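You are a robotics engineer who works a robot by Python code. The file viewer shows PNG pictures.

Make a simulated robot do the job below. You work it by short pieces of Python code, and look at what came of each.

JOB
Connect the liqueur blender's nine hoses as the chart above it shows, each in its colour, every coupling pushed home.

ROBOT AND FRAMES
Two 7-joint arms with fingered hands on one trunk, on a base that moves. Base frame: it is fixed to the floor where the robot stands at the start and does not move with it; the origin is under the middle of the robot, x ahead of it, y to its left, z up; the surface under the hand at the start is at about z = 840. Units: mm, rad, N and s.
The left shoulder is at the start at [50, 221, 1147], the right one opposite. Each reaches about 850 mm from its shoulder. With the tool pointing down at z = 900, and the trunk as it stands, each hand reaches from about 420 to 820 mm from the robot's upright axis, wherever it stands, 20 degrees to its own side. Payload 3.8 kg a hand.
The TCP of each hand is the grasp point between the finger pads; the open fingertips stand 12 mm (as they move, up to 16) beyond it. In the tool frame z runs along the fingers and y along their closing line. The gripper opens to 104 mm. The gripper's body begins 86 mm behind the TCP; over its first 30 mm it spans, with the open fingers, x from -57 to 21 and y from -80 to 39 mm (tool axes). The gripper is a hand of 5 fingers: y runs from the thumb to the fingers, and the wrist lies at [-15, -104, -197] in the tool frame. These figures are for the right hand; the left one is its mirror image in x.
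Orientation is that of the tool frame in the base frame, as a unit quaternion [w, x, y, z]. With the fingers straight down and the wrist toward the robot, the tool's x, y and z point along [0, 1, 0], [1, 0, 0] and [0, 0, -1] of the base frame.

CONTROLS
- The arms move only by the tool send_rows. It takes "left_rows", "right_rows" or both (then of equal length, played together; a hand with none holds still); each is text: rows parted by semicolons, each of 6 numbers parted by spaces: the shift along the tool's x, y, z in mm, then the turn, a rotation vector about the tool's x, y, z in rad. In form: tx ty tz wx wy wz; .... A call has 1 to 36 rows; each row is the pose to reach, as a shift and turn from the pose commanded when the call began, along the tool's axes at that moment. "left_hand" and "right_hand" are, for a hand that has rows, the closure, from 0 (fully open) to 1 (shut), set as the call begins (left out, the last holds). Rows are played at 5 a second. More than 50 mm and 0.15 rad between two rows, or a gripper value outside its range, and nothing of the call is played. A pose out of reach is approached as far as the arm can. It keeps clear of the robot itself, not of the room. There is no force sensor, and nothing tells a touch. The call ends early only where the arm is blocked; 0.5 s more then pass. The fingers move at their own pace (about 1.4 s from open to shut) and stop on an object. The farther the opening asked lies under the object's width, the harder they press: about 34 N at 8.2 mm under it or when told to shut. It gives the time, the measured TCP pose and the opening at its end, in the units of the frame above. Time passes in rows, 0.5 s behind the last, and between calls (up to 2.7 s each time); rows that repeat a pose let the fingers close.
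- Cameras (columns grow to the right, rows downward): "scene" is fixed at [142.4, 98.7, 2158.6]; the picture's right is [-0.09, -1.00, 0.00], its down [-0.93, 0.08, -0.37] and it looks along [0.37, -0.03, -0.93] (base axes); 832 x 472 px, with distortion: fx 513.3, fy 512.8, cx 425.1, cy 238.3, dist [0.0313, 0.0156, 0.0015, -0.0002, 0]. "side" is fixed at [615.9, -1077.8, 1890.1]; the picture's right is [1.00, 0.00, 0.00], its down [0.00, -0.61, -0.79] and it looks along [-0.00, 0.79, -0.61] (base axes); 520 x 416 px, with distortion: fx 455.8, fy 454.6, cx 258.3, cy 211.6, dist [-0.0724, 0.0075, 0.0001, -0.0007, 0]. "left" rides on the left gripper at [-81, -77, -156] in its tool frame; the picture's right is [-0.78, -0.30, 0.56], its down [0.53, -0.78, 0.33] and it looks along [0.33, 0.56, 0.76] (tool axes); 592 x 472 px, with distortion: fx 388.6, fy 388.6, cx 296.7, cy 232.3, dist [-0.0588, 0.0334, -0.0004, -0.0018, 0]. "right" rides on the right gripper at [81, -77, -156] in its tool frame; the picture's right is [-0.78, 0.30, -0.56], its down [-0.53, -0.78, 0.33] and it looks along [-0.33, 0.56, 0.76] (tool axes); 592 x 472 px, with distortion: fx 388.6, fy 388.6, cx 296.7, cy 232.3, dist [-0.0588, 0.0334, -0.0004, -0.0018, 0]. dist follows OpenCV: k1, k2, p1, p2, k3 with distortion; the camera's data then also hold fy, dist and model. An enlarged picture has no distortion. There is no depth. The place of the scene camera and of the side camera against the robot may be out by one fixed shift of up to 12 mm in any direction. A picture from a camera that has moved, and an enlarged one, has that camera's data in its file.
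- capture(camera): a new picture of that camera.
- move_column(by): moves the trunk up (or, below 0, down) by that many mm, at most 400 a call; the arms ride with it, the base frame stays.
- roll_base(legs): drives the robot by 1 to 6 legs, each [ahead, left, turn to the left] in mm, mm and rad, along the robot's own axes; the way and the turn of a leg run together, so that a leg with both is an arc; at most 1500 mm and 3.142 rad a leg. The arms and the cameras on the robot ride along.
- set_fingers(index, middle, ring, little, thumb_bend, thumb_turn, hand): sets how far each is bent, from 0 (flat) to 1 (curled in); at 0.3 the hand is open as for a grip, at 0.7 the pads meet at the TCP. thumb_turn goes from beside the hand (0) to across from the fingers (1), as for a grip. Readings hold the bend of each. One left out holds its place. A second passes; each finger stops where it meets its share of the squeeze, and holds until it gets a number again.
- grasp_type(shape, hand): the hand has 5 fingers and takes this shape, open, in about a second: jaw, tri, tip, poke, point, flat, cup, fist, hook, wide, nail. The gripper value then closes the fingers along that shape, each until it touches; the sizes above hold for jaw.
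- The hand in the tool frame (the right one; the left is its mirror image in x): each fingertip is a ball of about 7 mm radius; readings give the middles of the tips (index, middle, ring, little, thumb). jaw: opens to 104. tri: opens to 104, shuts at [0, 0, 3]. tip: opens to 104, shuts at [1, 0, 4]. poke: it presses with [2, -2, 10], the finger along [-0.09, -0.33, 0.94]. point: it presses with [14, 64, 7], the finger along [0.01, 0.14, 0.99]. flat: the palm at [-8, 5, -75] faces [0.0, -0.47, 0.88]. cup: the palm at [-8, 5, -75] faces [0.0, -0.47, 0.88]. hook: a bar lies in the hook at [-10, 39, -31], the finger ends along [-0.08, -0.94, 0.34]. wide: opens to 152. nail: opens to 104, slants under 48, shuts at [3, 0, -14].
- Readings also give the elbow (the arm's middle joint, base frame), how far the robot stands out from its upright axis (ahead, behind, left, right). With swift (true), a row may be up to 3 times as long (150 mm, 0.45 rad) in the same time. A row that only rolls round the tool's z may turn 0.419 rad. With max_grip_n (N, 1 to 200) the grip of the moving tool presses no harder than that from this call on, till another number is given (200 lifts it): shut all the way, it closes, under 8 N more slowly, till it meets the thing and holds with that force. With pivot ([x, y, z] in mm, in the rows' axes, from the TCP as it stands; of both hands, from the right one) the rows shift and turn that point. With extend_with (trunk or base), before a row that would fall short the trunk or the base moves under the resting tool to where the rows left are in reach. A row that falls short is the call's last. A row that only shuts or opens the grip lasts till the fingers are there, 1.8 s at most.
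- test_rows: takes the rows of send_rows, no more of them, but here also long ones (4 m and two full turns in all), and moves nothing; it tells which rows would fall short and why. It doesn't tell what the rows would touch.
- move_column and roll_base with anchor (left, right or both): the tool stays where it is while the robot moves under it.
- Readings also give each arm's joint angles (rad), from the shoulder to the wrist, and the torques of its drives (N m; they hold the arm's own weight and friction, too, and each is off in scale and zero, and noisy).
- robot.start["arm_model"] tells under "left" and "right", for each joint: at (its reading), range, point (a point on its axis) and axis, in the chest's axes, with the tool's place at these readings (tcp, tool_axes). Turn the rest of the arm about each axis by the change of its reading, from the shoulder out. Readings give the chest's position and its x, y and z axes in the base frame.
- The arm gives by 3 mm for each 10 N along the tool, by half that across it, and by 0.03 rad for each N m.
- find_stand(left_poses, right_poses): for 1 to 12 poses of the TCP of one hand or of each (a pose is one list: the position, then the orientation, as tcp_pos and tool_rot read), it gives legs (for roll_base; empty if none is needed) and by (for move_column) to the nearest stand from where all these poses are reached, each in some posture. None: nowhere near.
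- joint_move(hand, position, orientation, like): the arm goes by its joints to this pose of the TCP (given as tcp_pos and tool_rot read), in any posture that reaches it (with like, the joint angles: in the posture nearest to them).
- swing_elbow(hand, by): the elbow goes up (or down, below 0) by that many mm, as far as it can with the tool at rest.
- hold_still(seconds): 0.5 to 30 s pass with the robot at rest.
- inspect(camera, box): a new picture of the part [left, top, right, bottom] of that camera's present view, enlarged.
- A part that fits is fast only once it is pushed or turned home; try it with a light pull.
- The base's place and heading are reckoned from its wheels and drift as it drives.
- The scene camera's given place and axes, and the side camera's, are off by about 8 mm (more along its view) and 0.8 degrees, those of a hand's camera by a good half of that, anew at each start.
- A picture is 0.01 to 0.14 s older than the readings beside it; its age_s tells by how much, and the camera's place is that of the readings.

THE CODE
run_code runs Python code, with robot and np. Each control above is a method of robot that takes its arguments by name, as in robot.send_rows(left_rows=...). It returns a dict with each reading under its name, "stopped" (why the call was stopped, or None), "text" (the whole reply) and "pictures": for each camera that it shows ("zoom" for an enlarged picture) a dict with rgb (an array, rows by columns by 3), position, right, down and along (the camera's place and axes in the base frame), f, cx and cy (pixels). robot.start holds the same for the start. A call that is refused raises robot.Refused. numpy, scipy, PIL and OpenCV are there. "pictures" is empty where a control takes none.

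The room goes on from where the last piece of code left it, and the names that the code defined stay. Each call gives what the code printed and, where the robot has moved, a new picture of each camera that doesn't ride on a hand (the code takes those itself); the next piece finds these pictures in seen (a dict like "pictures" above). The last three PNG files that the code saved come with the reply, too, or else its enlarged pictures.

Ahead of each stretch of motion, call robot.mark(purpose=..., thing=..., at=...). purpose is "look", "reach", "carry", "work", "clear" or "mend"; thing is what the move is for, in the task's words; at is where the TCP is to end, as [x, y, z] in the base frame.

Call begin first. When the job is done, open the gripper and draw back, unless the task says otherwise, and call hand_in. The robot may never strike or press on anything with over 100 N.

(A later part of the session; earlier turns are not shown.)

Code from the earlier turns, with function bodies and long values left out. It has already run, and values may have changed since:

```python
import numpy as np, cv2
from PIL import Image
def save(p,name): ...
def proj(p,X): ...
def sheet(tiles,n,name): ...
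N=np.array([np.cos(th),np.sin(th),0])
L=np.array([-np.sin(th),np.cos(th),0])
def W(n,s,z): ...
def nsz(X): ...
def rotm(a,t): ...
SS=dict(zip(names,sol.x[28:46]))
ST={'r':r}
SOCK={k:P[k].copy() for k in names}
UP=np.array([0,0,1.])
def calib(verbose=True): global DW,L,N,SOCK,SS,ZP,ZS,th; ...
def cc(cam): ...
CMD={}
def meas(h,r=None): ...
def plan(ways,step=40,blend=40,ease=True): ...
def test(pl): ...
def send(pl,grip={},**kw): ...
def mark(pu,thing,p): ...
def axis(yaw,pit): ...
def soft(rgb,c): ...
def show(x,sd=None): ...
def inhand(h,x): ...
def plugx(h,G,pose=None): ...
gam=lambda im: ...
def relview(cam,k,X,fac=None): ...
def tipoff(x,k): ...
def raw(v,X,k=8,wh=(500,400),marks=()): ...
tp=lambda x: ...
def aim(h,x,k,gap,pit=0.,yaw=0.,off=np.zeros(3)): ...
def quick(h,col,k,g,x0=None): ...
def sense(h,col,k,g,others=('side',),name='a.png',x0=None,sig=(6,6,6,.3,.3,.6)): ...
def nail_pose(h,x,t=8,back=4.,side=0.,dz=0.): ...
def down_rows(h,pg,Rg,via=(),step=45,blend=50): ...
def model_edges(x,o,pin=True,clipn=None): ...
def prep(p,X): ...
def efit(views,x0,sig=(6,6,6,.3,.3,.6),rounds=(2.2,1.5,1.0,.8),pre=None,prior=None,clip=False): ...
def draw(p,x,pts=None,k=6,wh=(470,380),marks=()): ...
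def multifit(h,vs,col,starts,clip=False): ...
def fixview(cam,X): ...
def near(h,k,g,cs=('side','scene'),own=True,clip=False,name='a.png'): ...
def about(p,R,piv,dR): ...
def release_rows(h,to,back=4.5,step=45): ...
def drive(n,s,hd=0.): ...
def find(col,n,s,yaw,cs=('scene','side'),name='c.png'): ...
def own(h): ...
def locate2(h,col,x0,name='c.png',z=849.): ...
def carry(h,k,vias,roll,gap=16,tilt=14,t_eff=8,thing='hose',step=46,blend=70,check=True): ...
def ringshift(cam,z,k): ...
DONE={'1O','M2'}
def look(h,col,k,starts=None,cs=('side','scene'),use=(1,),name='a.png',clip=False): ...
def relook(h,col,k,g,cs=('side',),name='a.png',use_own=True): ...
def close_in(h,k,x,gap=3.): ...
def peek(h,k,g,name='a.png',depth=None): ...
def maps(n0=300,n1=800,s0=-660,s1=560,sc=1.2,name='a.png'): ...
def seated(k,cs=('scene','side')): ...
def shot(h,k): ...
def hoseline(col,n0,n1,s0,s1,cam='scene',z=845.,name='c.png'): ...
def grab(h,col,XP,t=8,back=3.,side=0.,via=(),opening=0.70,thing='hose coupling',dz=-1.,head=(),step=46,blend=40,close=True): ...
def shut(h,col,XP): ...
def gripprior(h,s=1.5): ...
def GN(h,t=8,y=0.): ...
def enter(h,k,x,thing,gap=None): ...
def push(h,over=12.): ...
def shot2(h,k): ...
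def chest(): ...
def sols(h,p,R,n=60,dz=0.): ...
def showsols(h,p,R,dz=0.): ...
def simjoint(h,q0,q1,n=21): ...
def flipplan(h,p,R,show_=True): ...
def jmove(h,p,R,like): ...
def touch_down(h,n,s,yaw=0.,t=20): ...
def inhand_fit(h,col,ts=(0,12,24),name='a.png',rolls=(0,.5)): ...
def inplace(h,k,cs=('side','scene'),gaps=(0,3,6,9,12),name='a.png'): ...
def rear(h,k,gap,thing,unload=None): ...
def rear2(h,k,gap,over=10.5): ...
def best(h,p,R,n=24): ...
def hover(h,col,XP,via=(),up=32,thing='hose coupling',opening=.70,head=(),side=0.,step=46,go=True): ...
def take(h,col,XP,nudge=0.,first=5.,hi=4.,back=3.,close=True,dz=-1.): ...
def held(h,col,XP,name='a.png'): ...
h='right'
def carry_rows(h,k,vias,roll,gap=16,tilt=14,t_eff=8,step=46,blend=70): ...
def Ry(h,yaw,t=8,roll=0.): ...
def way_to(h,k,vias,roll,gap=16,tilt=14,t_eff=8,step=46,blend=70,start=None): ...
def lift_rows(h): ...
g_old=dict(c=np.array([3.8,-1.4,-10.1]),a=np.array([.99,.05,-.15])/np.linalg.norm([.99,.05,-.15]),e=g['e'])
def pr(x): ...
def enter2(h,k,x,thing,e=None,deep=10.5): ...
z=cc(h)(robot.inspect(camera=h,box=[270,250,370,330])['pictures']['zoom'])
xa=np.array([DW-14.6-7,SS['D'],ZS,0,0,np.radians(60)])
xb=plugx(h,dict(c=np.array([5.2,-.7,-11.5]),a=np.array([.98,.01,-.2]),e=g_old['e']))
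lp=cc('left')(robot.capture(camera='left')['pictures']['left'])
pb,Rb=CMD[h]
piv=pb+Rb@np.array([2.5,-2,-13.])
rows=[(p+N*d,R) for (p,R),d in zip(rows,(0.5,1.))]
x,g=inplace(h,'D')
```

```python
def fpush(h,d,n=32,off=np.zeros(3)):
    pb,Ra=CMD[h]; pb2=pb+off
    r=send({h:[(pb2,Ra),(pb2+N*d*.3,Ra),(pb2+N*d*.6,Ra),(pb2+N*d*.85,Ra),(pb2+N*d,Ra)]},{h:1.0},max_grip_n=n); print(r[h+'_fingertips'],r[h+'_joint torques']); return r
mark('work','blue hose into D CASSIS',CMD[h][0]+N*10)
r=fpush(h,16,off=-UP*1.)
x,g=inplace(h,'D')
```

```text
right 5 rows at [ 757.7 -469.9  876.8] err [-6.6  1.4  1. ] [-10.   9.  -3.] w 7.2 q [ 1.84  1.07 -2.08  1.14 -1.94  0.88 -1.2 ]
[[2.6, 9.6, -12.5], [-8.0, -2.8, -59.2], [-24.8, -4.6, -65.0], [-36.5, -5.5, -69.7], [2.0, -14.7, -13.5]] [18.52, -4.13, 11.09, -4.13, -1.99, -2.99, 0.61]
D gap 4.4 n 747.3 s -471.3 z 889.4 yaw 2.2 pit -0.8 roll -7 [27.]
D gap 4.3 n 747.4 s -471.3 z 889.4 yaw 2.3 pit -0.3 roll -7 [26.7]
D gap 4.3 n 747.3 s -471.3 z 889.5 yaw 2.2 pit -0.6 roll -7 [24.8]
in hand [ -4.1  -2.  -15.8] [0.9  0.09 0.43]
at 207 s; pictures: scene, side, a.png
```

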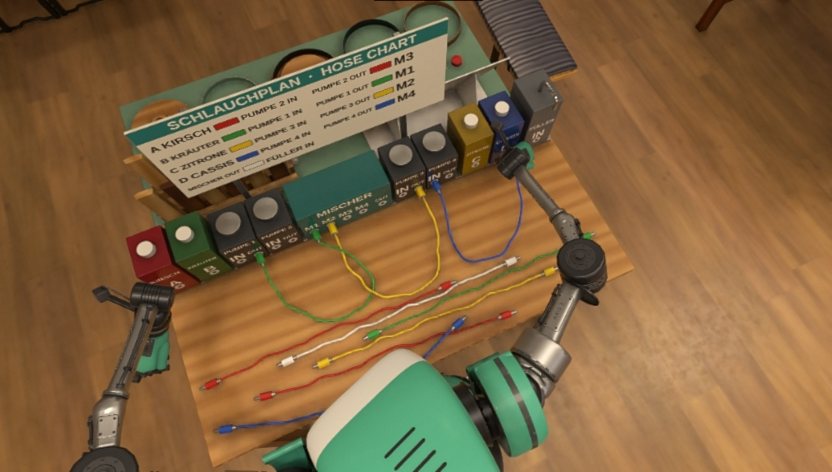

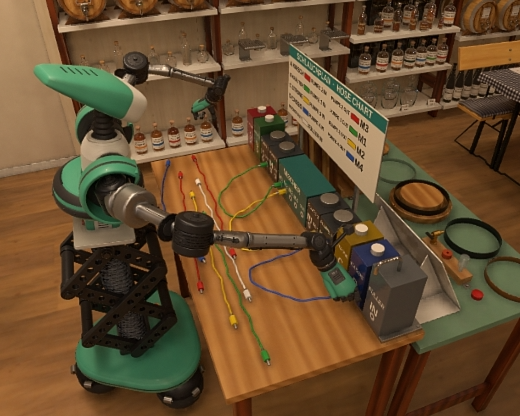

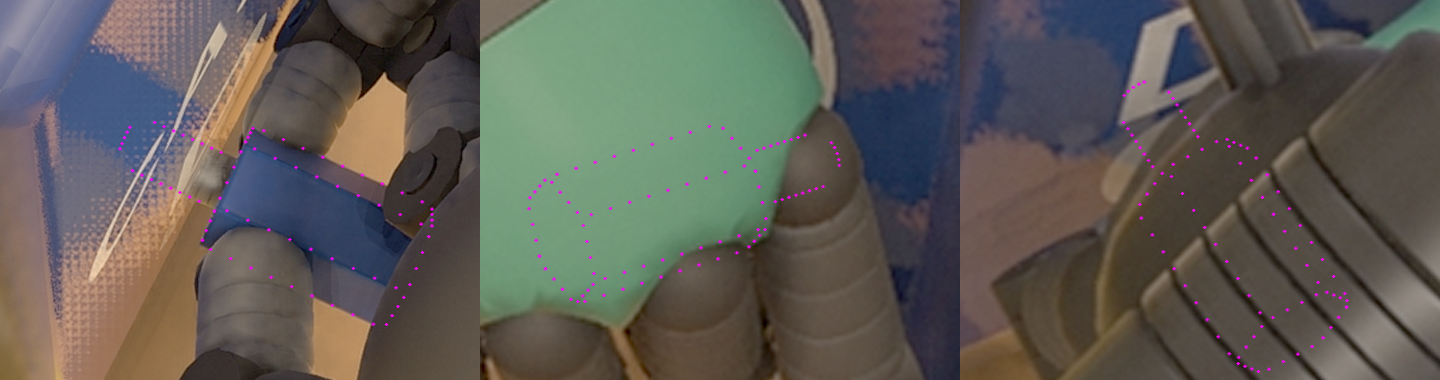

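```python
def rear(h,k,gap,thing,op=.76):
    pb,Ra=CMD[h]; pm,_=meas(h); b=np.array([3. if h=='right' else -3.,-.5,-14.3]); err=pm-pb
    pu=pb-N*max(0,-err@N-2.5)
    lat=np.clip((err-N*(err@N))*.6,-1.5,1.5)
    pr=SOCK[k]-N*(28+gap+8.5)-Ra@b-lat
    mark('work',thing,pr+N*(gap+1))
    return send({h:[(pu,Ra),(pu,Ra),(pu,Ra),((pu+pr)/2,Ra),(pr,Ra)]},{h:op},max_grip_n=10)
r=rear(h,'D',5.5,'blue hose into D CASSIS')
x,g=inplace(h,'D',name='b.png'); gap=DW-14.6-x[0]
if 2<gap<8 and 20<g['c']@g['a']-(np.array([2,0,-14.3])@g['a'])<27:
    r=rear2(h,'D',gap); x,g=inplace(h,'D')
```

```text
right 5 rows at [ 727.5 -467.8  879.1] err [-0.1  1.7  4.2] [-5.  2. -2.] w 27.2 q [ 1.89  1.21 -2.09  1.33 -2.04  0.92 -1.13]
D gap 3.4 n 748.3 s -471.4 z 889.6 yaw 1.3 pit 2.1 roll -7 [47.]
D gap 3.4 n 748.3 s -471.3 z 889.6 yaw 1.3 pit 2.1 roll -7 [47.]
D gap 3.4 n 748.3 s -471.4 z 889.5 yaw 1.3 pit 2.1 roll -7 [44.4]
in hand [23.1  4.4 -1.4] [0.92 0.1  0.39]
right 5 rows at [ 733.3 -471.6  876.5] err [-8.1 -2.2  1.6] [ -3.   5. -10.] w 6.5 q [ 1.98  1.17 -2.2   1.29 -1.97  0.9  -1.14]
[[4.1, 9.0, -14.8], [-10.0, -4.0, -52.7], [-25.0, -6.0, -59.8], [-36.0, -6.6, -66.2], [2.3, -12.3, -15.2]] [16.48, -8.01, 11.76, -2.36, -1.41, -3.44, 0.46]
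D gap -0.1 n 751.7 s -471.7 z 890.5 yaw 2.3 pit 0.4 roll -5 [42.1]
D gap -0.1 n 751.7 s -471.7 z 890.4 yaw 2.2 pit 0.4 roll -5 [37.6]
D gap -0.1 n 751.7 s -471.7 z 890.5 yaw 2.4 pit 0.6 roll -5 [34.7]
in hand [22.6 -0.1 -4.8] [0.91 0.08 0.42]
at 211 s; pictures: scene, side, b.png, a.png
```

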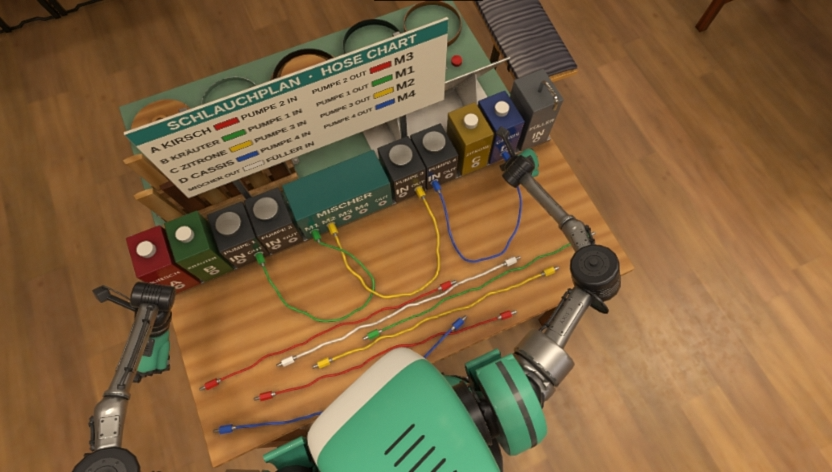

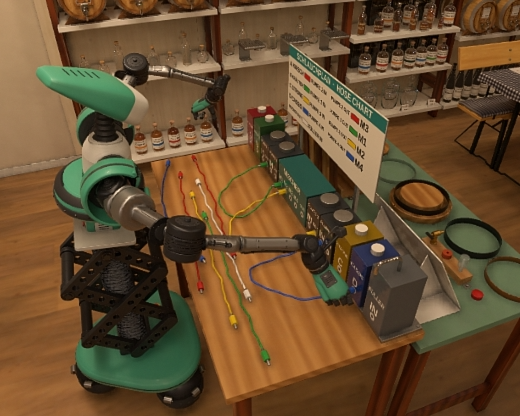

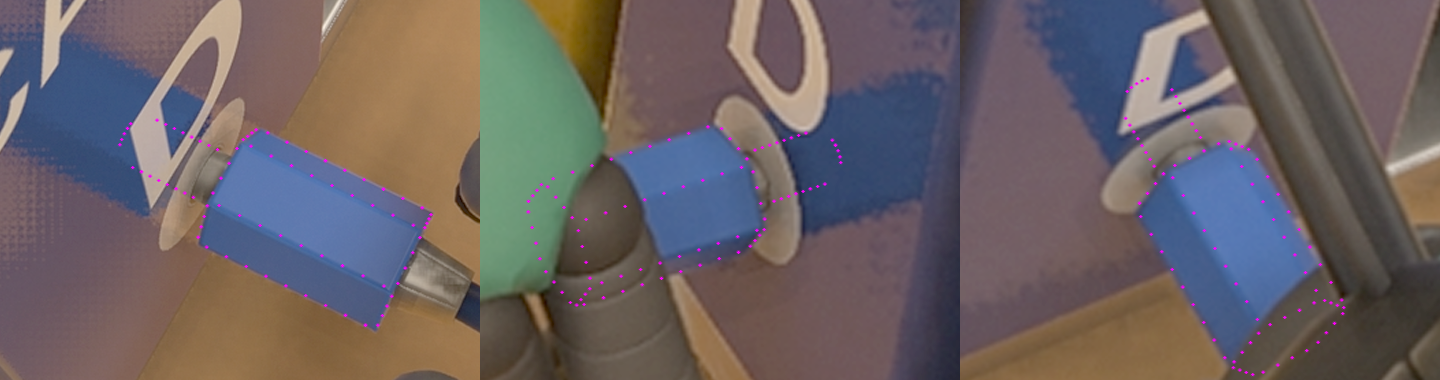

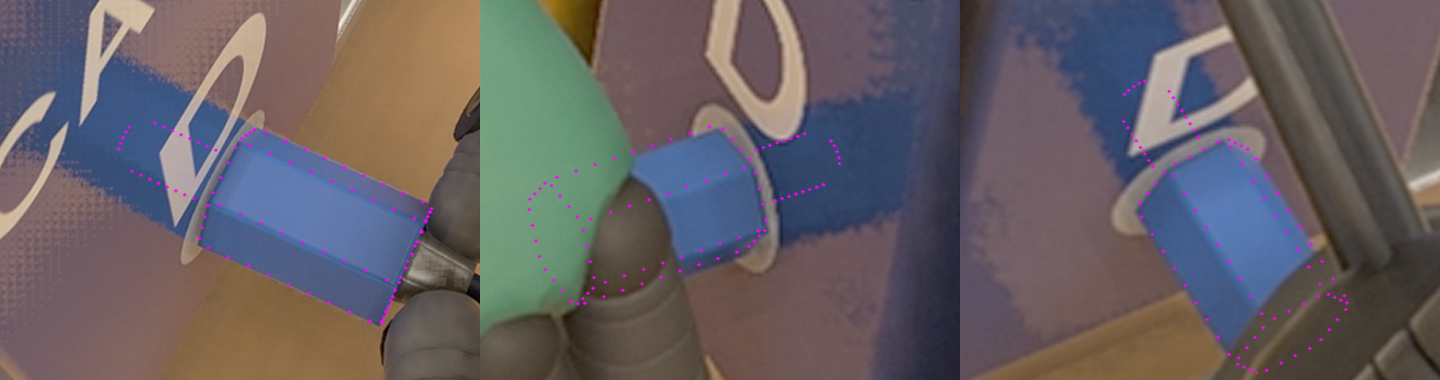

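```python
DONE.add('D')
Rt=Ry(h,-25,12,10); pt=W(600,-440,985)
rows=release_rows(h,[(pt,Rt)],back=9)
print(test({h:rows})[:60])
mark('clear','blue hose at D CASSIS',pt)
r=send({h:rows},{h:0.70},max_grip_n=200)
tl,_=seated('D'); sheet(tl,2,'b.png'); maps()
print(hoseline('y',450,600,-260,-60,name='c.png'))
```

```text
every row is in reach
right fingertips at the last pose, as 
right 9 rows at [ 601.5 -437.6  986.4] err [1.5 2.4 1.4] [-5. -4.  2.] w 31.1 q [ 2.25  1.37 -2.06  1.69 -1.95  1.78 -0.81]
D gap 0.1 n 751.6 s -471.2 z 889.7 yaw 1.3 pit 0.8 roll -6 [29.7 32.9]
[(np.float64(502.7), -60, 8.0), (np.float64(488.5), -70, 9.7), (np.float64(488.4), -80, 10.3), (np.float64(489.8), -90, 10.0), (np.float64(488.2), -100, 10.7), (np.float64(484.3), -110, 12.7), (np.float64(487.2), -120, 12.7), (np.float64(491.5), -130, 12.7), (np.float64(494.9), -140, 13.0), (np.float64(500.5), -150, 14.0), (np.float64(510.9), -160, 17.0), (np.float64(528.9), -170, 20.0), (np.float64(553.9), -180, 26.3), (np.float64(464.1), -190, 6.3), (np.float64(456.0), -200, 6.3), (np.float64(455.8), -210, 6.0), (np.float64(454.3), -220, 6.3), (np.float64(452.2), -230, 4.0), (np.float64(451.5), -240, 2.7), (np.float64(452.3), -250, 4.3)]
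at 213 s; pictures: scene, side, b.png, a.png, c.png
```

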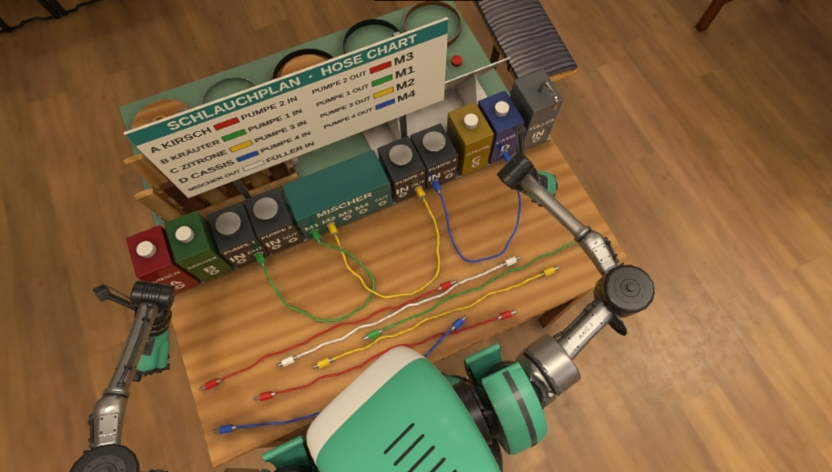

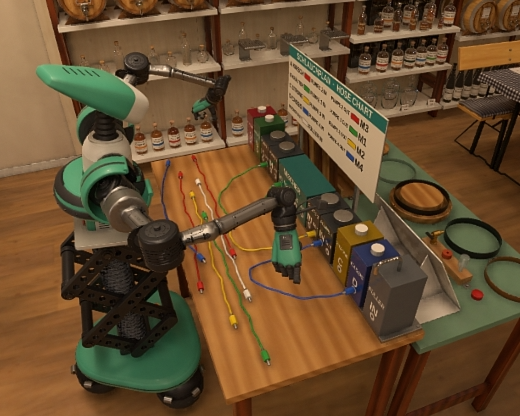

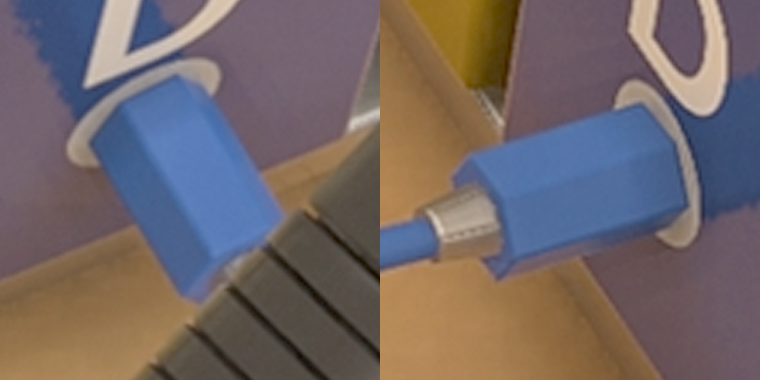

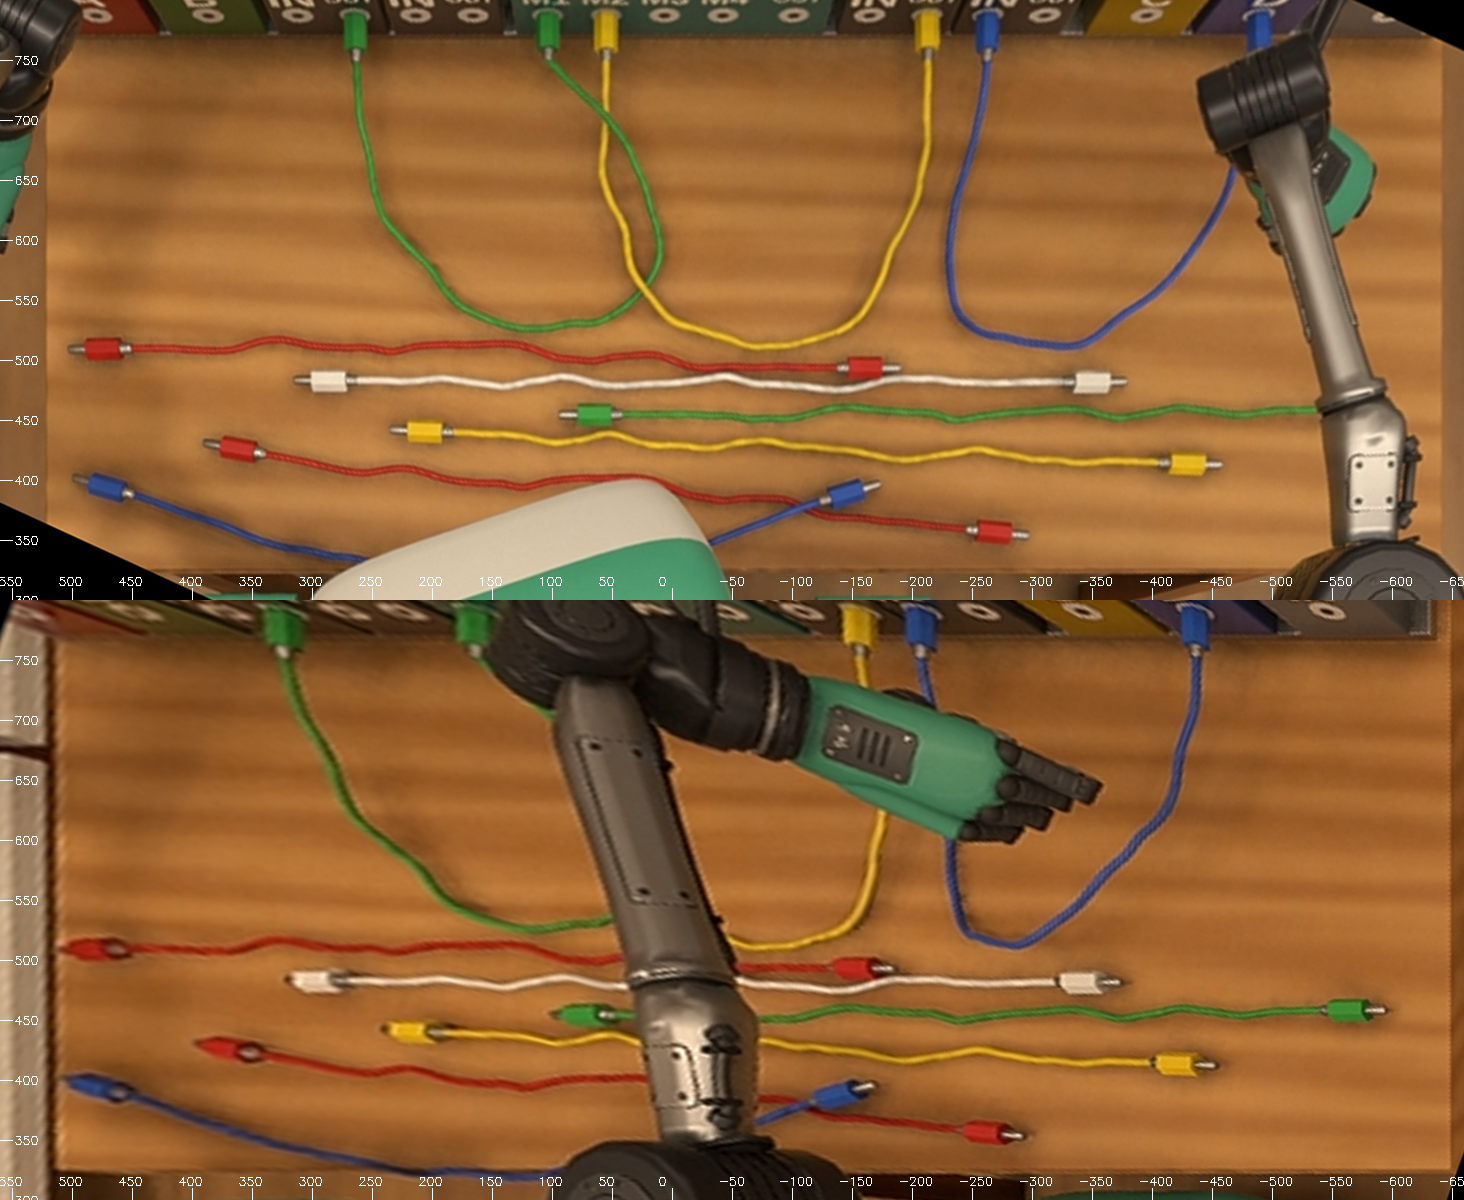

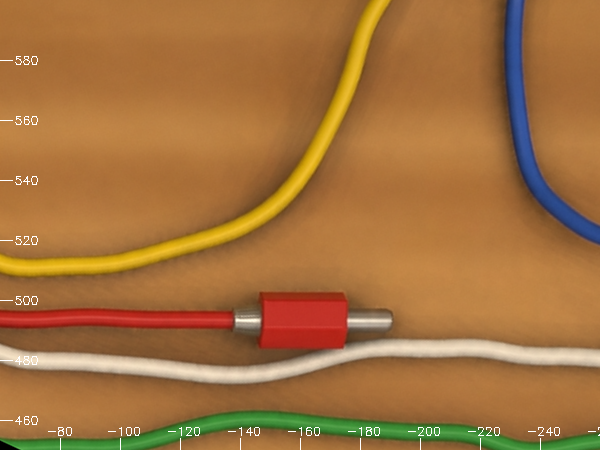

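```python
h='left'
XR=find('r',493,-161,-90,cs=('scene',))
X2=XR.copy(); X2[0]+=17
pg,Rg=nail_pose(h,XR,8,3.,0,-1)
rows=plan({h:[(W(590,200,985),Ry(h,-20)),(pg+UP*70,Rg),(pg+UP*30,Rg)]},step=46)[h]
print(len(rows),test({h:rows+[(pg,Rg),(pg+N*20,Rg)]})[:400])
showsols(h,pg+N*18,Rg)
for s0 in (60,30,0): print(s0,best(h,pg+N*18+L*(86-s0),Rg,30))
```

```text
r n 492.3 s -159.3 z 849.3 yaw -90.0 pit 0.4 roll -1 sd [0.65 0.45 2.69] [0.4 0.8 1. ] [41.8]
20 every row is in reach
left fingertips at the last pose, as now bent (base frame): [[558.0, 43.0, 847.0], [528.0, 47.0, 878.0], [518.0, 63.0, 884.0], [512.0, 73.0, 889.0], [514.0, 26.0, 848.0]]
   branch -1 7 
      0.19 [ 1.2  -0.21 -1.56  1.51  0.41 -1.6   1.71] el [ 423.  215. 1014.] 
      0.16 [ 0.95 -0.24 -1.38  1.51  0.14 -1.66  1.5 ] el [384. 208. 963.]
   branch 1 7 
      0.19 [ 1.28 -0.22 -1.62  1.51 -2.65  1.57 -1.37] el [ 433.  214. 1034.] 
      0.16 [ 1.52 -0.25 -1.79  1.51 -2.41  1.45 -1.2 ] el [ 449.  206. 1091.]
60  0.24/ 0.21
30  0.27/ 0.36
0  0.18/ 0.36
at 213 s; pictures: scene, side, c.png
```

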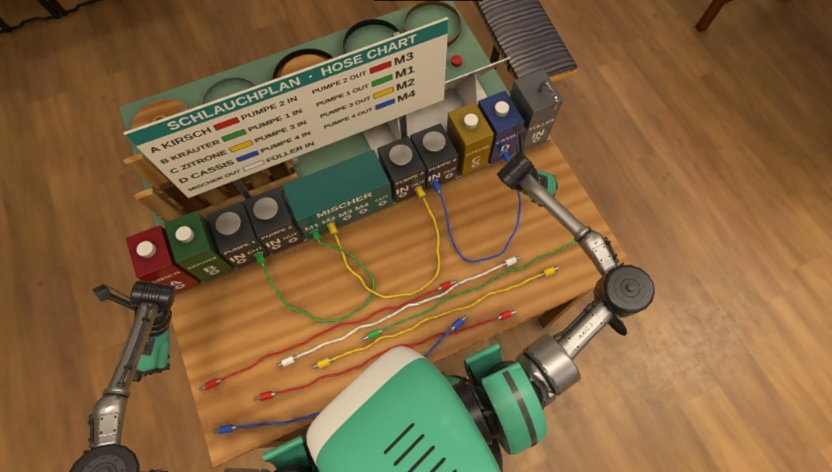

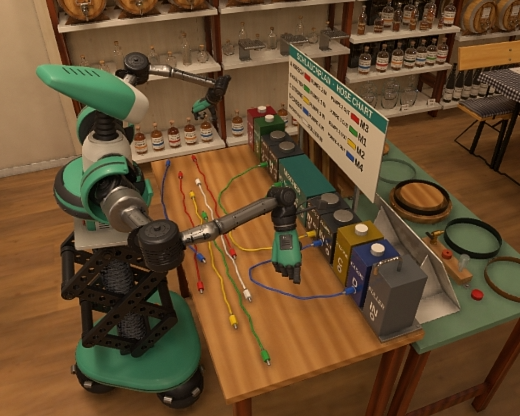

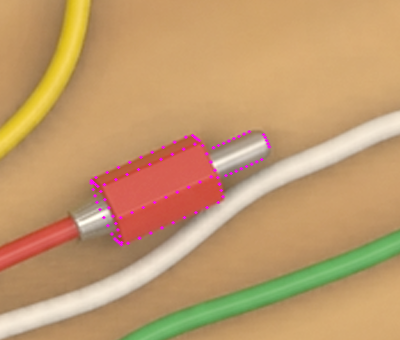

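```python
XP=hover('left','r',XR,via=[(W(590,200,985),Ry(h,-20))],up=30,thing='red hose coupling',opening=.76)
print(ST['r']['left_fingertips'])
```

```text
left 20 rows at [ 495.1 -155.4  862.7] err [ 1.8  1.  -0.6] [-7.  1.  4.] w 24.4 q [ 1.56 -0.24 -1.74  1.59  0.77 -1.52  1.96]
plug n 494.0 s -156.5 z 848.5 yaw -89.9 pit -0.4 roll -5 [40.2] | free z 847.8
[[-2.3, 19.6, -14.2], [8.9, -3.7, -47.7], [24.7, -7.9, -56.1], [36.4, -7.7, -62.4], [-2.4, -20.2, -15.8]]
at 219 s; pictures: scene, side, c.png
```

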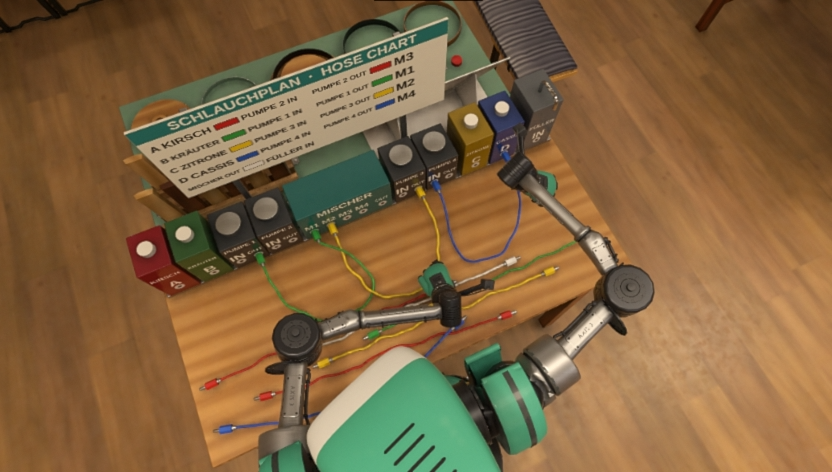

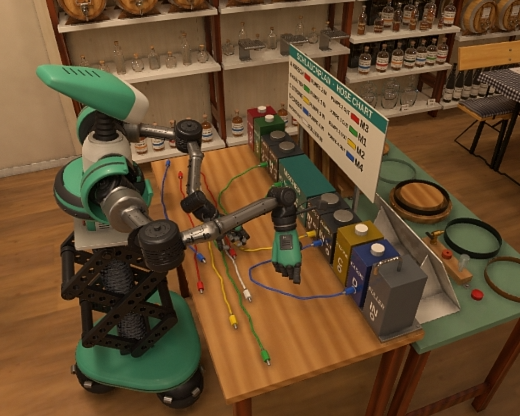

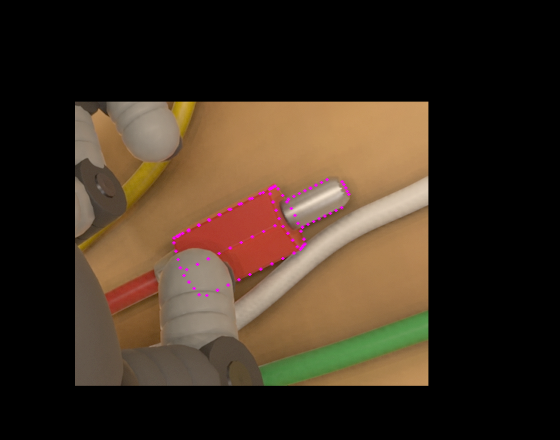

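```python
err=meas(h)[0]-CMD[h][0]; err=err*np.array([1,1,0])
TH=np.array([-2.4,-17.8,-15.8])
def bythumb(n,z,ro,s=XP[1]+3): R=Ry(h,-90,8,ro); return W(n,s,z)-R@TH-err,R
n0=XP[0]-17.5
rows=[bythumb(n0,866,3.5),bythumb(n0,855,3.5),bythumb(n0+5,854,3.5),bythumb(n0+11,853.5,3.5),bythumb(n0+16,852.5,2.5),bythumb(n0+16.5,849.3,0)]
print(nsz(rows[-1][0]),nsz(nail_pose(h,XP,8,3,0,-1)[0]))
r=send({h:rows})
X2=XP.copy(); X2[0]+=14
x,g,_=held(h,'r',X2)
```

```text
[ 508.985 -154.317  833.32 ] [ 494.973 -153.543  833.264]
left 6 rows at [ 510.5 -153.   836.1] err [1.5 1.3 2.8] [-4. -0. -2.] w 25.2 q [ 1.33 -0.2  -1.65  1.54  0.54 -1.56  1.81]
left n 508.0 s -157.4 z 847.6 yaw -86.5 pit -0.5 roll -2 [38.6] [ -6.   -2.5 -10.8] [-0.99  0.06  0.15]
at 220 s; pictures: scene, side, a.png
```

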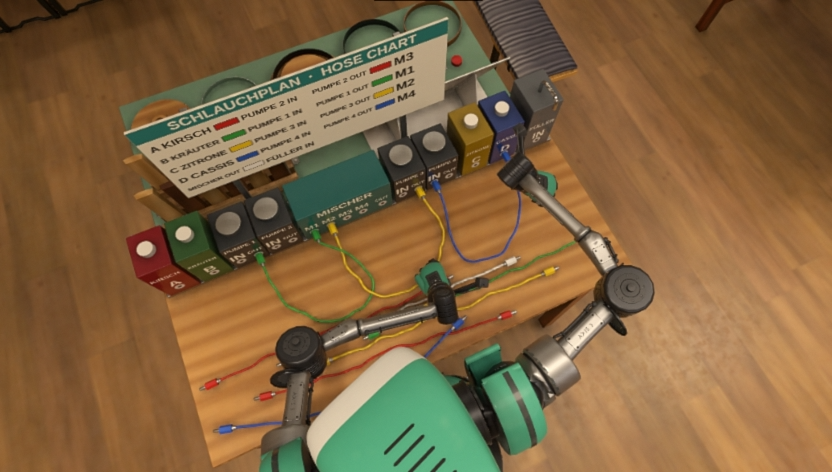

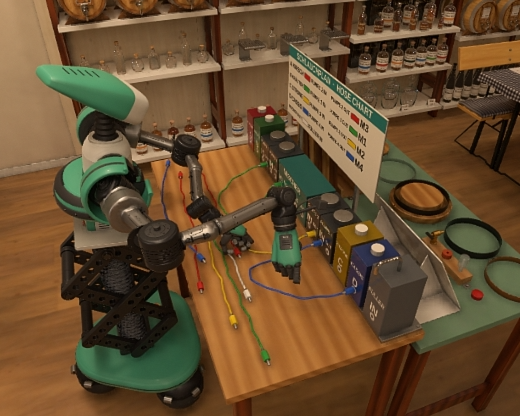

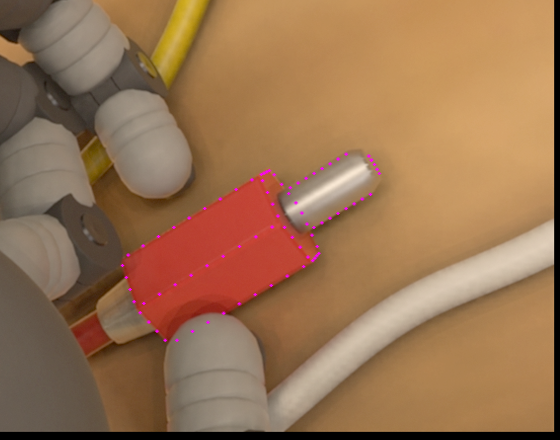

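```python
p,R=CMD[h]
r=send({h:[(p+N*.5-UP*.3,R)]},{h:1.0},max_grip_n=5); print(r[h+'_fingertips'])
X2=x.copy(); X2[0]+=2
x,g,_=held(h,'r',X2)
```

```text
left 1 rows at [ 512.2 -152.3  835.9] err [2.7 2.1 2.9] [-3. -2. -0.] w 13.7 q [ 1.3  -0.2  -1.63  1.53  0.51 -1.57  1.79]
[[-3.3, 12.6, -14.0], [8.9, -4.0, -50.9], [24.6, -7.1, -58.8], [36.1, -7.7, -65.0], [-2.9, -16.1, -15.3]]
left n 512.0 s -156.5 z 847.6 yaw -85.8 pit -0.7 roll -1 [33.] [ -5.8  -0.2 -11. ] [-0.99  0.07  0.15]
at 221 s; pictures: scene, side, a.png
```

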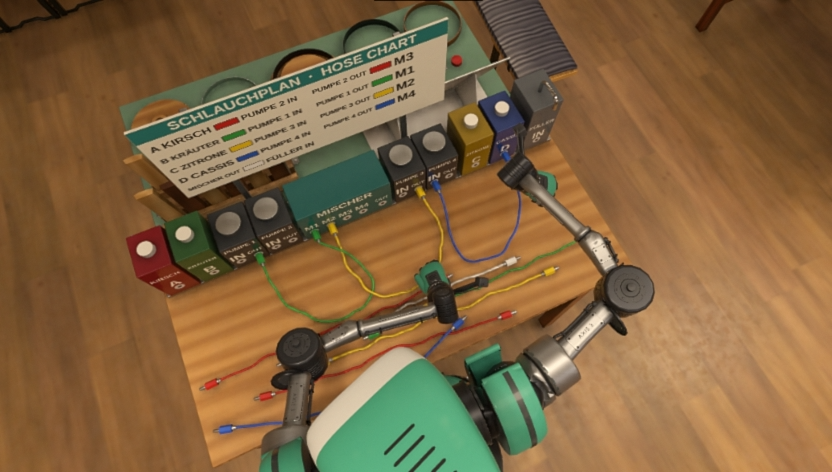

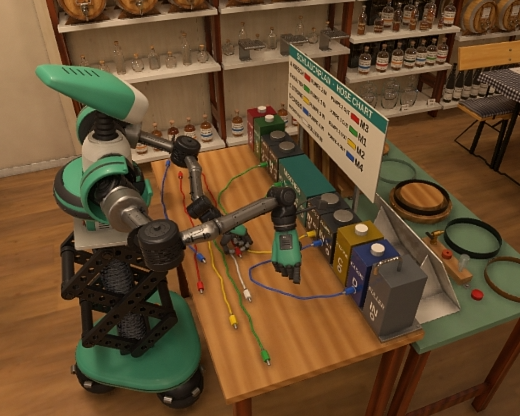

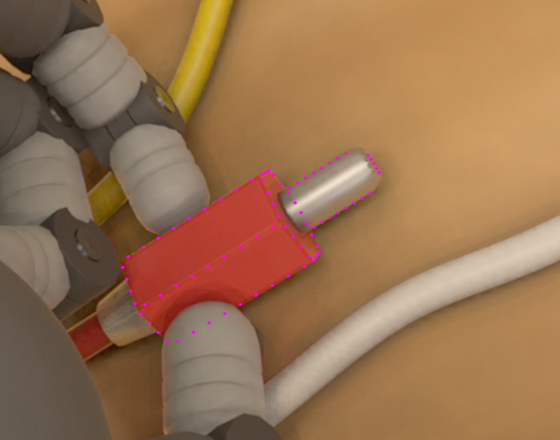

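```python
X=W(512,-156,850); v=fixview('side',X); p,R=meas(h)
ft=[p+R@(np.array(t)+[0,2.4,0]) for t in ST['r']['left_fingertips']]
print([nsz(t).round(1) for t in (ft[0],ft[4])])
xs,sd,s_,_=efit([v,own(h)],x,sig=(3,3,3,.2,.05,.2)); print(show(xs),s_,inhand(h,xs)['c'])
Image.fromarray(np.hstack([raw(v,X,k=7,wh=(800,500),marks=[(ft[0],(0,255,0)),(ft[4],(0,255,255))]),draw(v,xs,k=7,wh=(500,500))])).save('a.png')
```

```text
[array([ 527.1, -153.5,  850.3]), array([ 498.4, -152.9,  851.4])]
n 510.8 s -157.2 z 849.5 yaw -85.5 pit -0.5 roll -2 [26.53766214495156, 33.58211984590435] [ -6.79   -1.378 -12.725]
at 221 s; pictures: a.png
```

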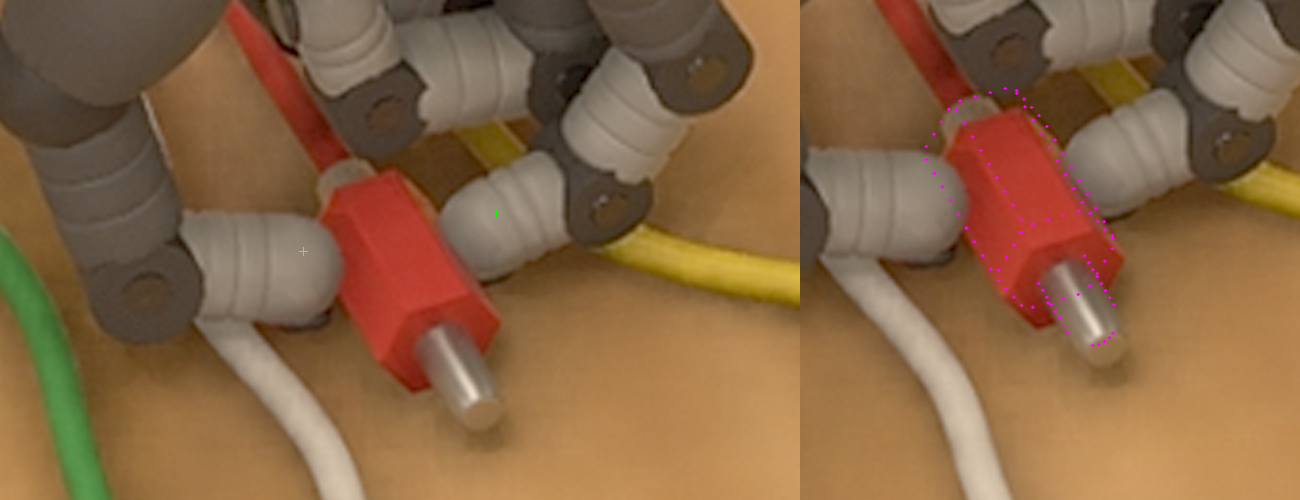

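```python
lift=lift_rows(h)
way,e=way_to(h,'2I',[(530,-130,905,-78),(570,0,930,-40),(625,170,915,-6,14,-5)],-10,tilt=14,t_eff=5,start=lift[-1])
t=test({h:lift+way+[e]}); print(len(way),t[:300])
if t.startswith('every'):
    mark('carry','red hose to PUMPE 2 IN',way[-1][0])
    r=send({h:lift}); print(r[h+'_fingertips']); x,g=inhand_fit(h,'r')
```

```text
15 every row is in reach
left fingertips at the last pose, as now bent (base frame): [[633.0, 472.0, 890.0], [620.0, 442.0, 918.0], [605.0, 432.0, 920.0], [594.0, 426.0, 921.0], [644.0, 445.0, 886.0]]
left 3 rows at [ 512.  -152.7  850.5] err [ 2.5  1.6 -2.5] [-1. -0. -0.] w 11.7 q [ 1.32 -0.2  -1.6   1.55  0.53 -1.6   1.77]
[[-3.3, 12.6, -14.0], [9.4, -3.1, -56.9], [24.8, -5.8, -64.4], [37.9, -5.7, -69.0], [-3.0, -15.5, -15.5]]
37.3 n 513.6 s -156.7 z 861.2 yaw -89.0 pit -0.9 roll -1 [ -5.4   1.6 -10. ] [-0.99  0.02  0.16]
at 223 s; pictures: scene, side, a.png
```

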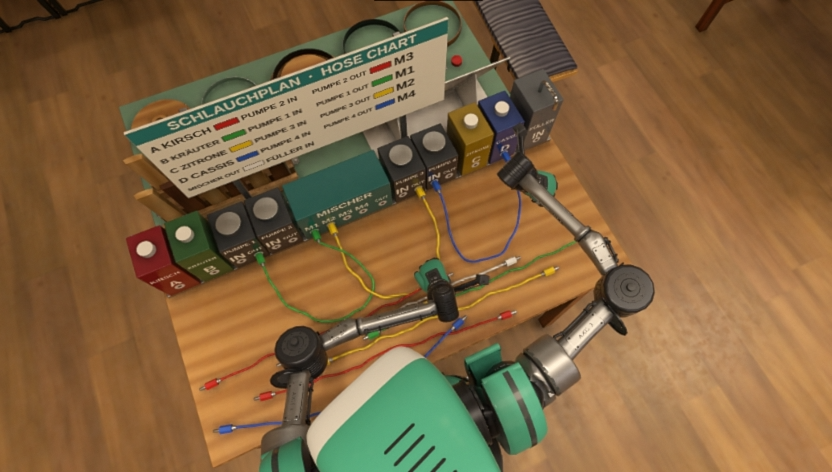

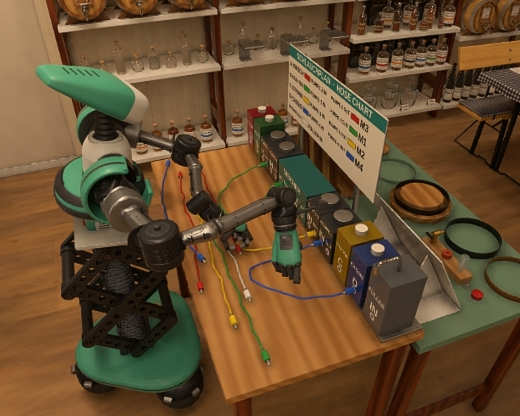

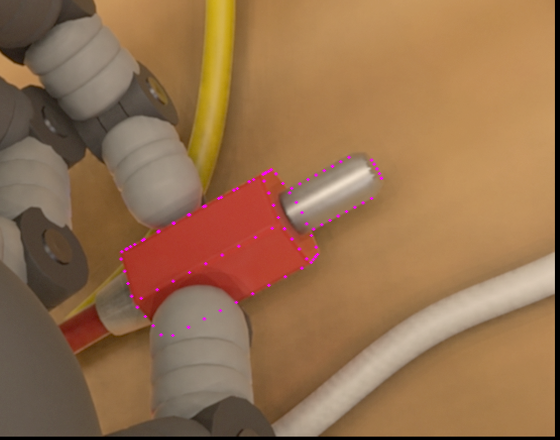

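```python
X=W(*x[:3]); v=fixview('side',X); p,R=meas(h)
ft=[p+R@(np.array(t)+[0,2.4,0]) for t in ST['r']['left_fingertips']]
print([nsz(t).round(1) for t in (ft[0],ft[4])])
best_=None
for dz in(-2,0,2):
  for dn in (-1.5,0,1.5):
    xs,sd,s_,_=efit([v,own(h)],x+[dn,0,dz,0,0,0],sig=(3,3,3,.2,.05,.2))
    if best_ is None or sum(s_)>best_[0]: best_=(sum(s_),xs,s_)
xs=best_[1]; print(show(xs),best_[2],inhand(h,xs)['c'])
Image.fromarray(np.hstack([raw(v,X,k=9,wh=(800,500),marks=[(ft[0],(0,255,0)),(ft[4],(0,255,255))]),draw(v,xs,k=9,wh=(500,500))])).save('a.png')
```

```text
[array([ 527. , -154. ,  864.8]), array([ 498.9, -153.5,  866.3])]
n 512.3 s -155.6 z 857.4 yaw -87.8 pit -0.8 roll -5 [42.101186252756655, 18.327368663217058] [-3.797  0.277 -6.392]
at 223 s; pictures: a.png
```

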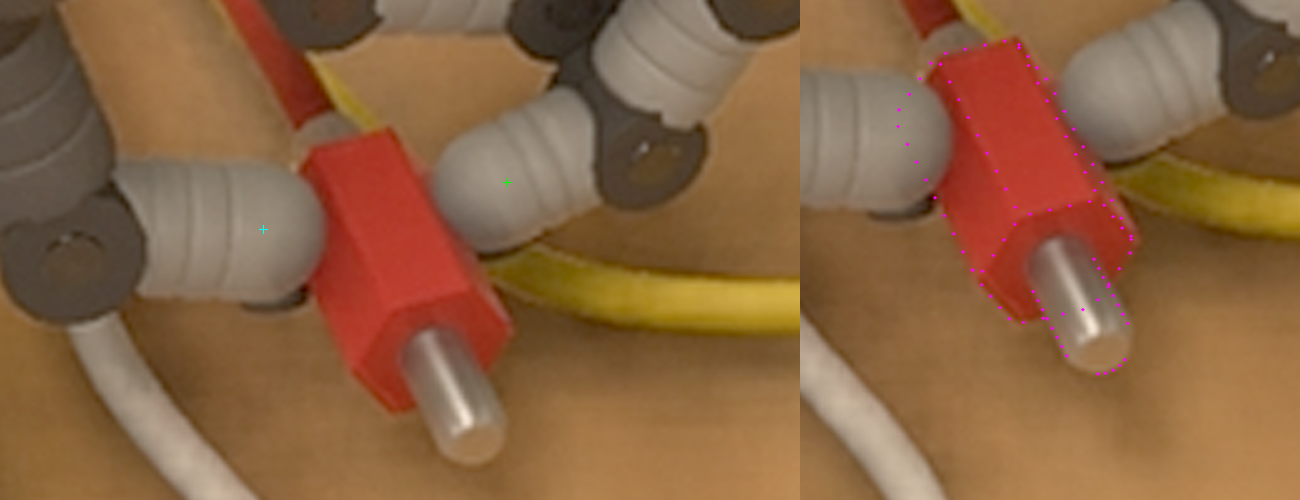

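```python
XN=np.array([585,-100,849,np.radians(-62),0,0])
pg,Rg=nail_pose(h,XN,8,3.,0,-1)
rows=plan({h:[(pg+UP*21,Rg)]},step=40)[h]+[(pg+UP*5,Rg)]
print(test({h:rows+[(pg,Rg)]})[:50])
mark('mend','red hose coupling, deeper grip',pg)
r=send({h:rows})
x,g,_=held(h,'r',XN)
```

```text
every row is in reach
left fingertips at the last 
left 7 rows at [584.6 -94.6 837.5] err [ 0.1  2.3 -0.8] [-3.  3. -0.] w 11.7 q [ 1.34 -0.19 -1.57  1.36  0.56 -1.74  2.04]
left n 589.4 s -99.2 z 847.4 yaw -59.9 pit -1.0 roll -1 [37.7] [-7.6  2.  -9. ] [-0.99  0.04  0.16]
at 224 s; pictures: scene, side, a.png
```

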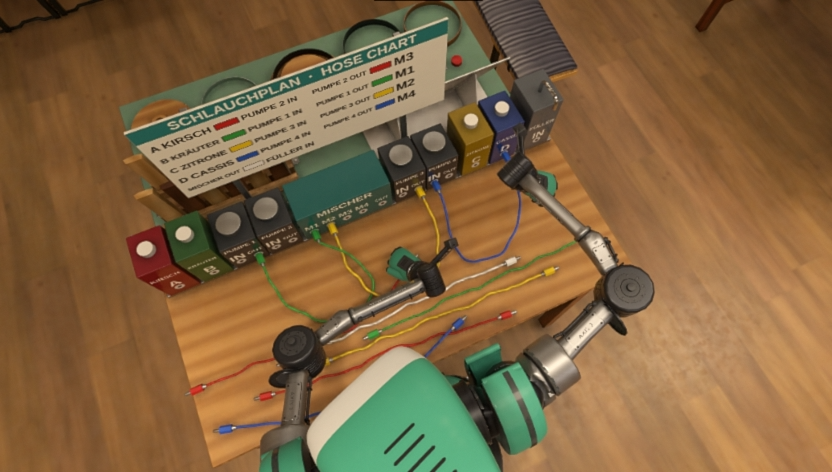

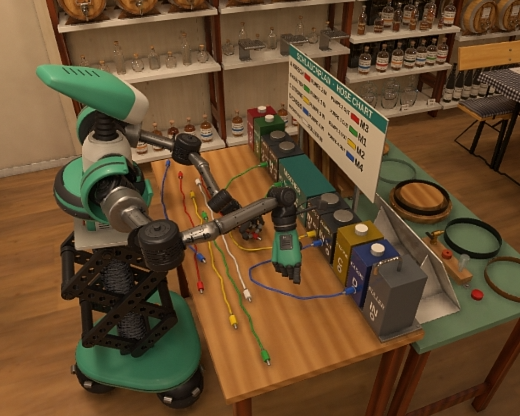

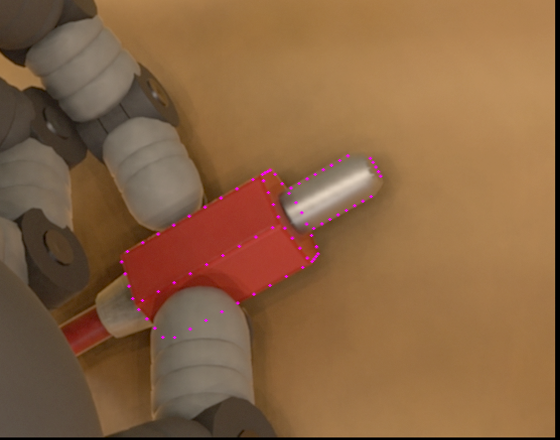

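```python
p,R=CMD[h]; a=axis(x[3],0)
p2=p-UP*5.5+a*1.5
r=send({h:[(p,R),(p2,R),(p2,R)]},{h:.78},max_grip_n=200)
r=send({h:[(p2,R)]},{h:1.0},max_grip_n=5); print(r[h+'_fingertips'])
x,g,_=held(h,'r',x,name='b.png'); maps()
XL=find('r',510,512,90,cs=('scene',))
```

```text
left 3 rows at [585.8 -97.1 833.1] err [0.5 1.2 0.3] [-2.  5. -3.] w 22.8 q [ 1.33 -0.2  -1.58  1.34  0.56 -1.72  2.03]
left 1 rows at [586.1 -96.8 832.9] err [0.8 1.5 0.1] [-2.  5. -3.] w 16.8 q [ 1.33 -0.19 -1.58  1.34  0.56 -1.72  2.03]
[[-2.6, 14.3, -13.6], [9.4, -3.8, -47.7], [24.7, -6.2, -55.1], [35.9, -8.9, -61.8], [-1.1, -17.2, -15.3]]
left n 592.3 s -100.2 z 849.3 yaw -58.0 pit -4.2 roll 0 [33.5] [ -8.1   3.8 -15.4] [-0.97  0.07  0.21]
r n 510.6 s 506.7 z 849.2 yaw 89.1 pit -1.3 roll 1 sd [0.67 0.96 2.63] [0.3 0.7 0.8] [48.7]
at 227 s; pictures: scene, side, b.png, a.png, c.png
```

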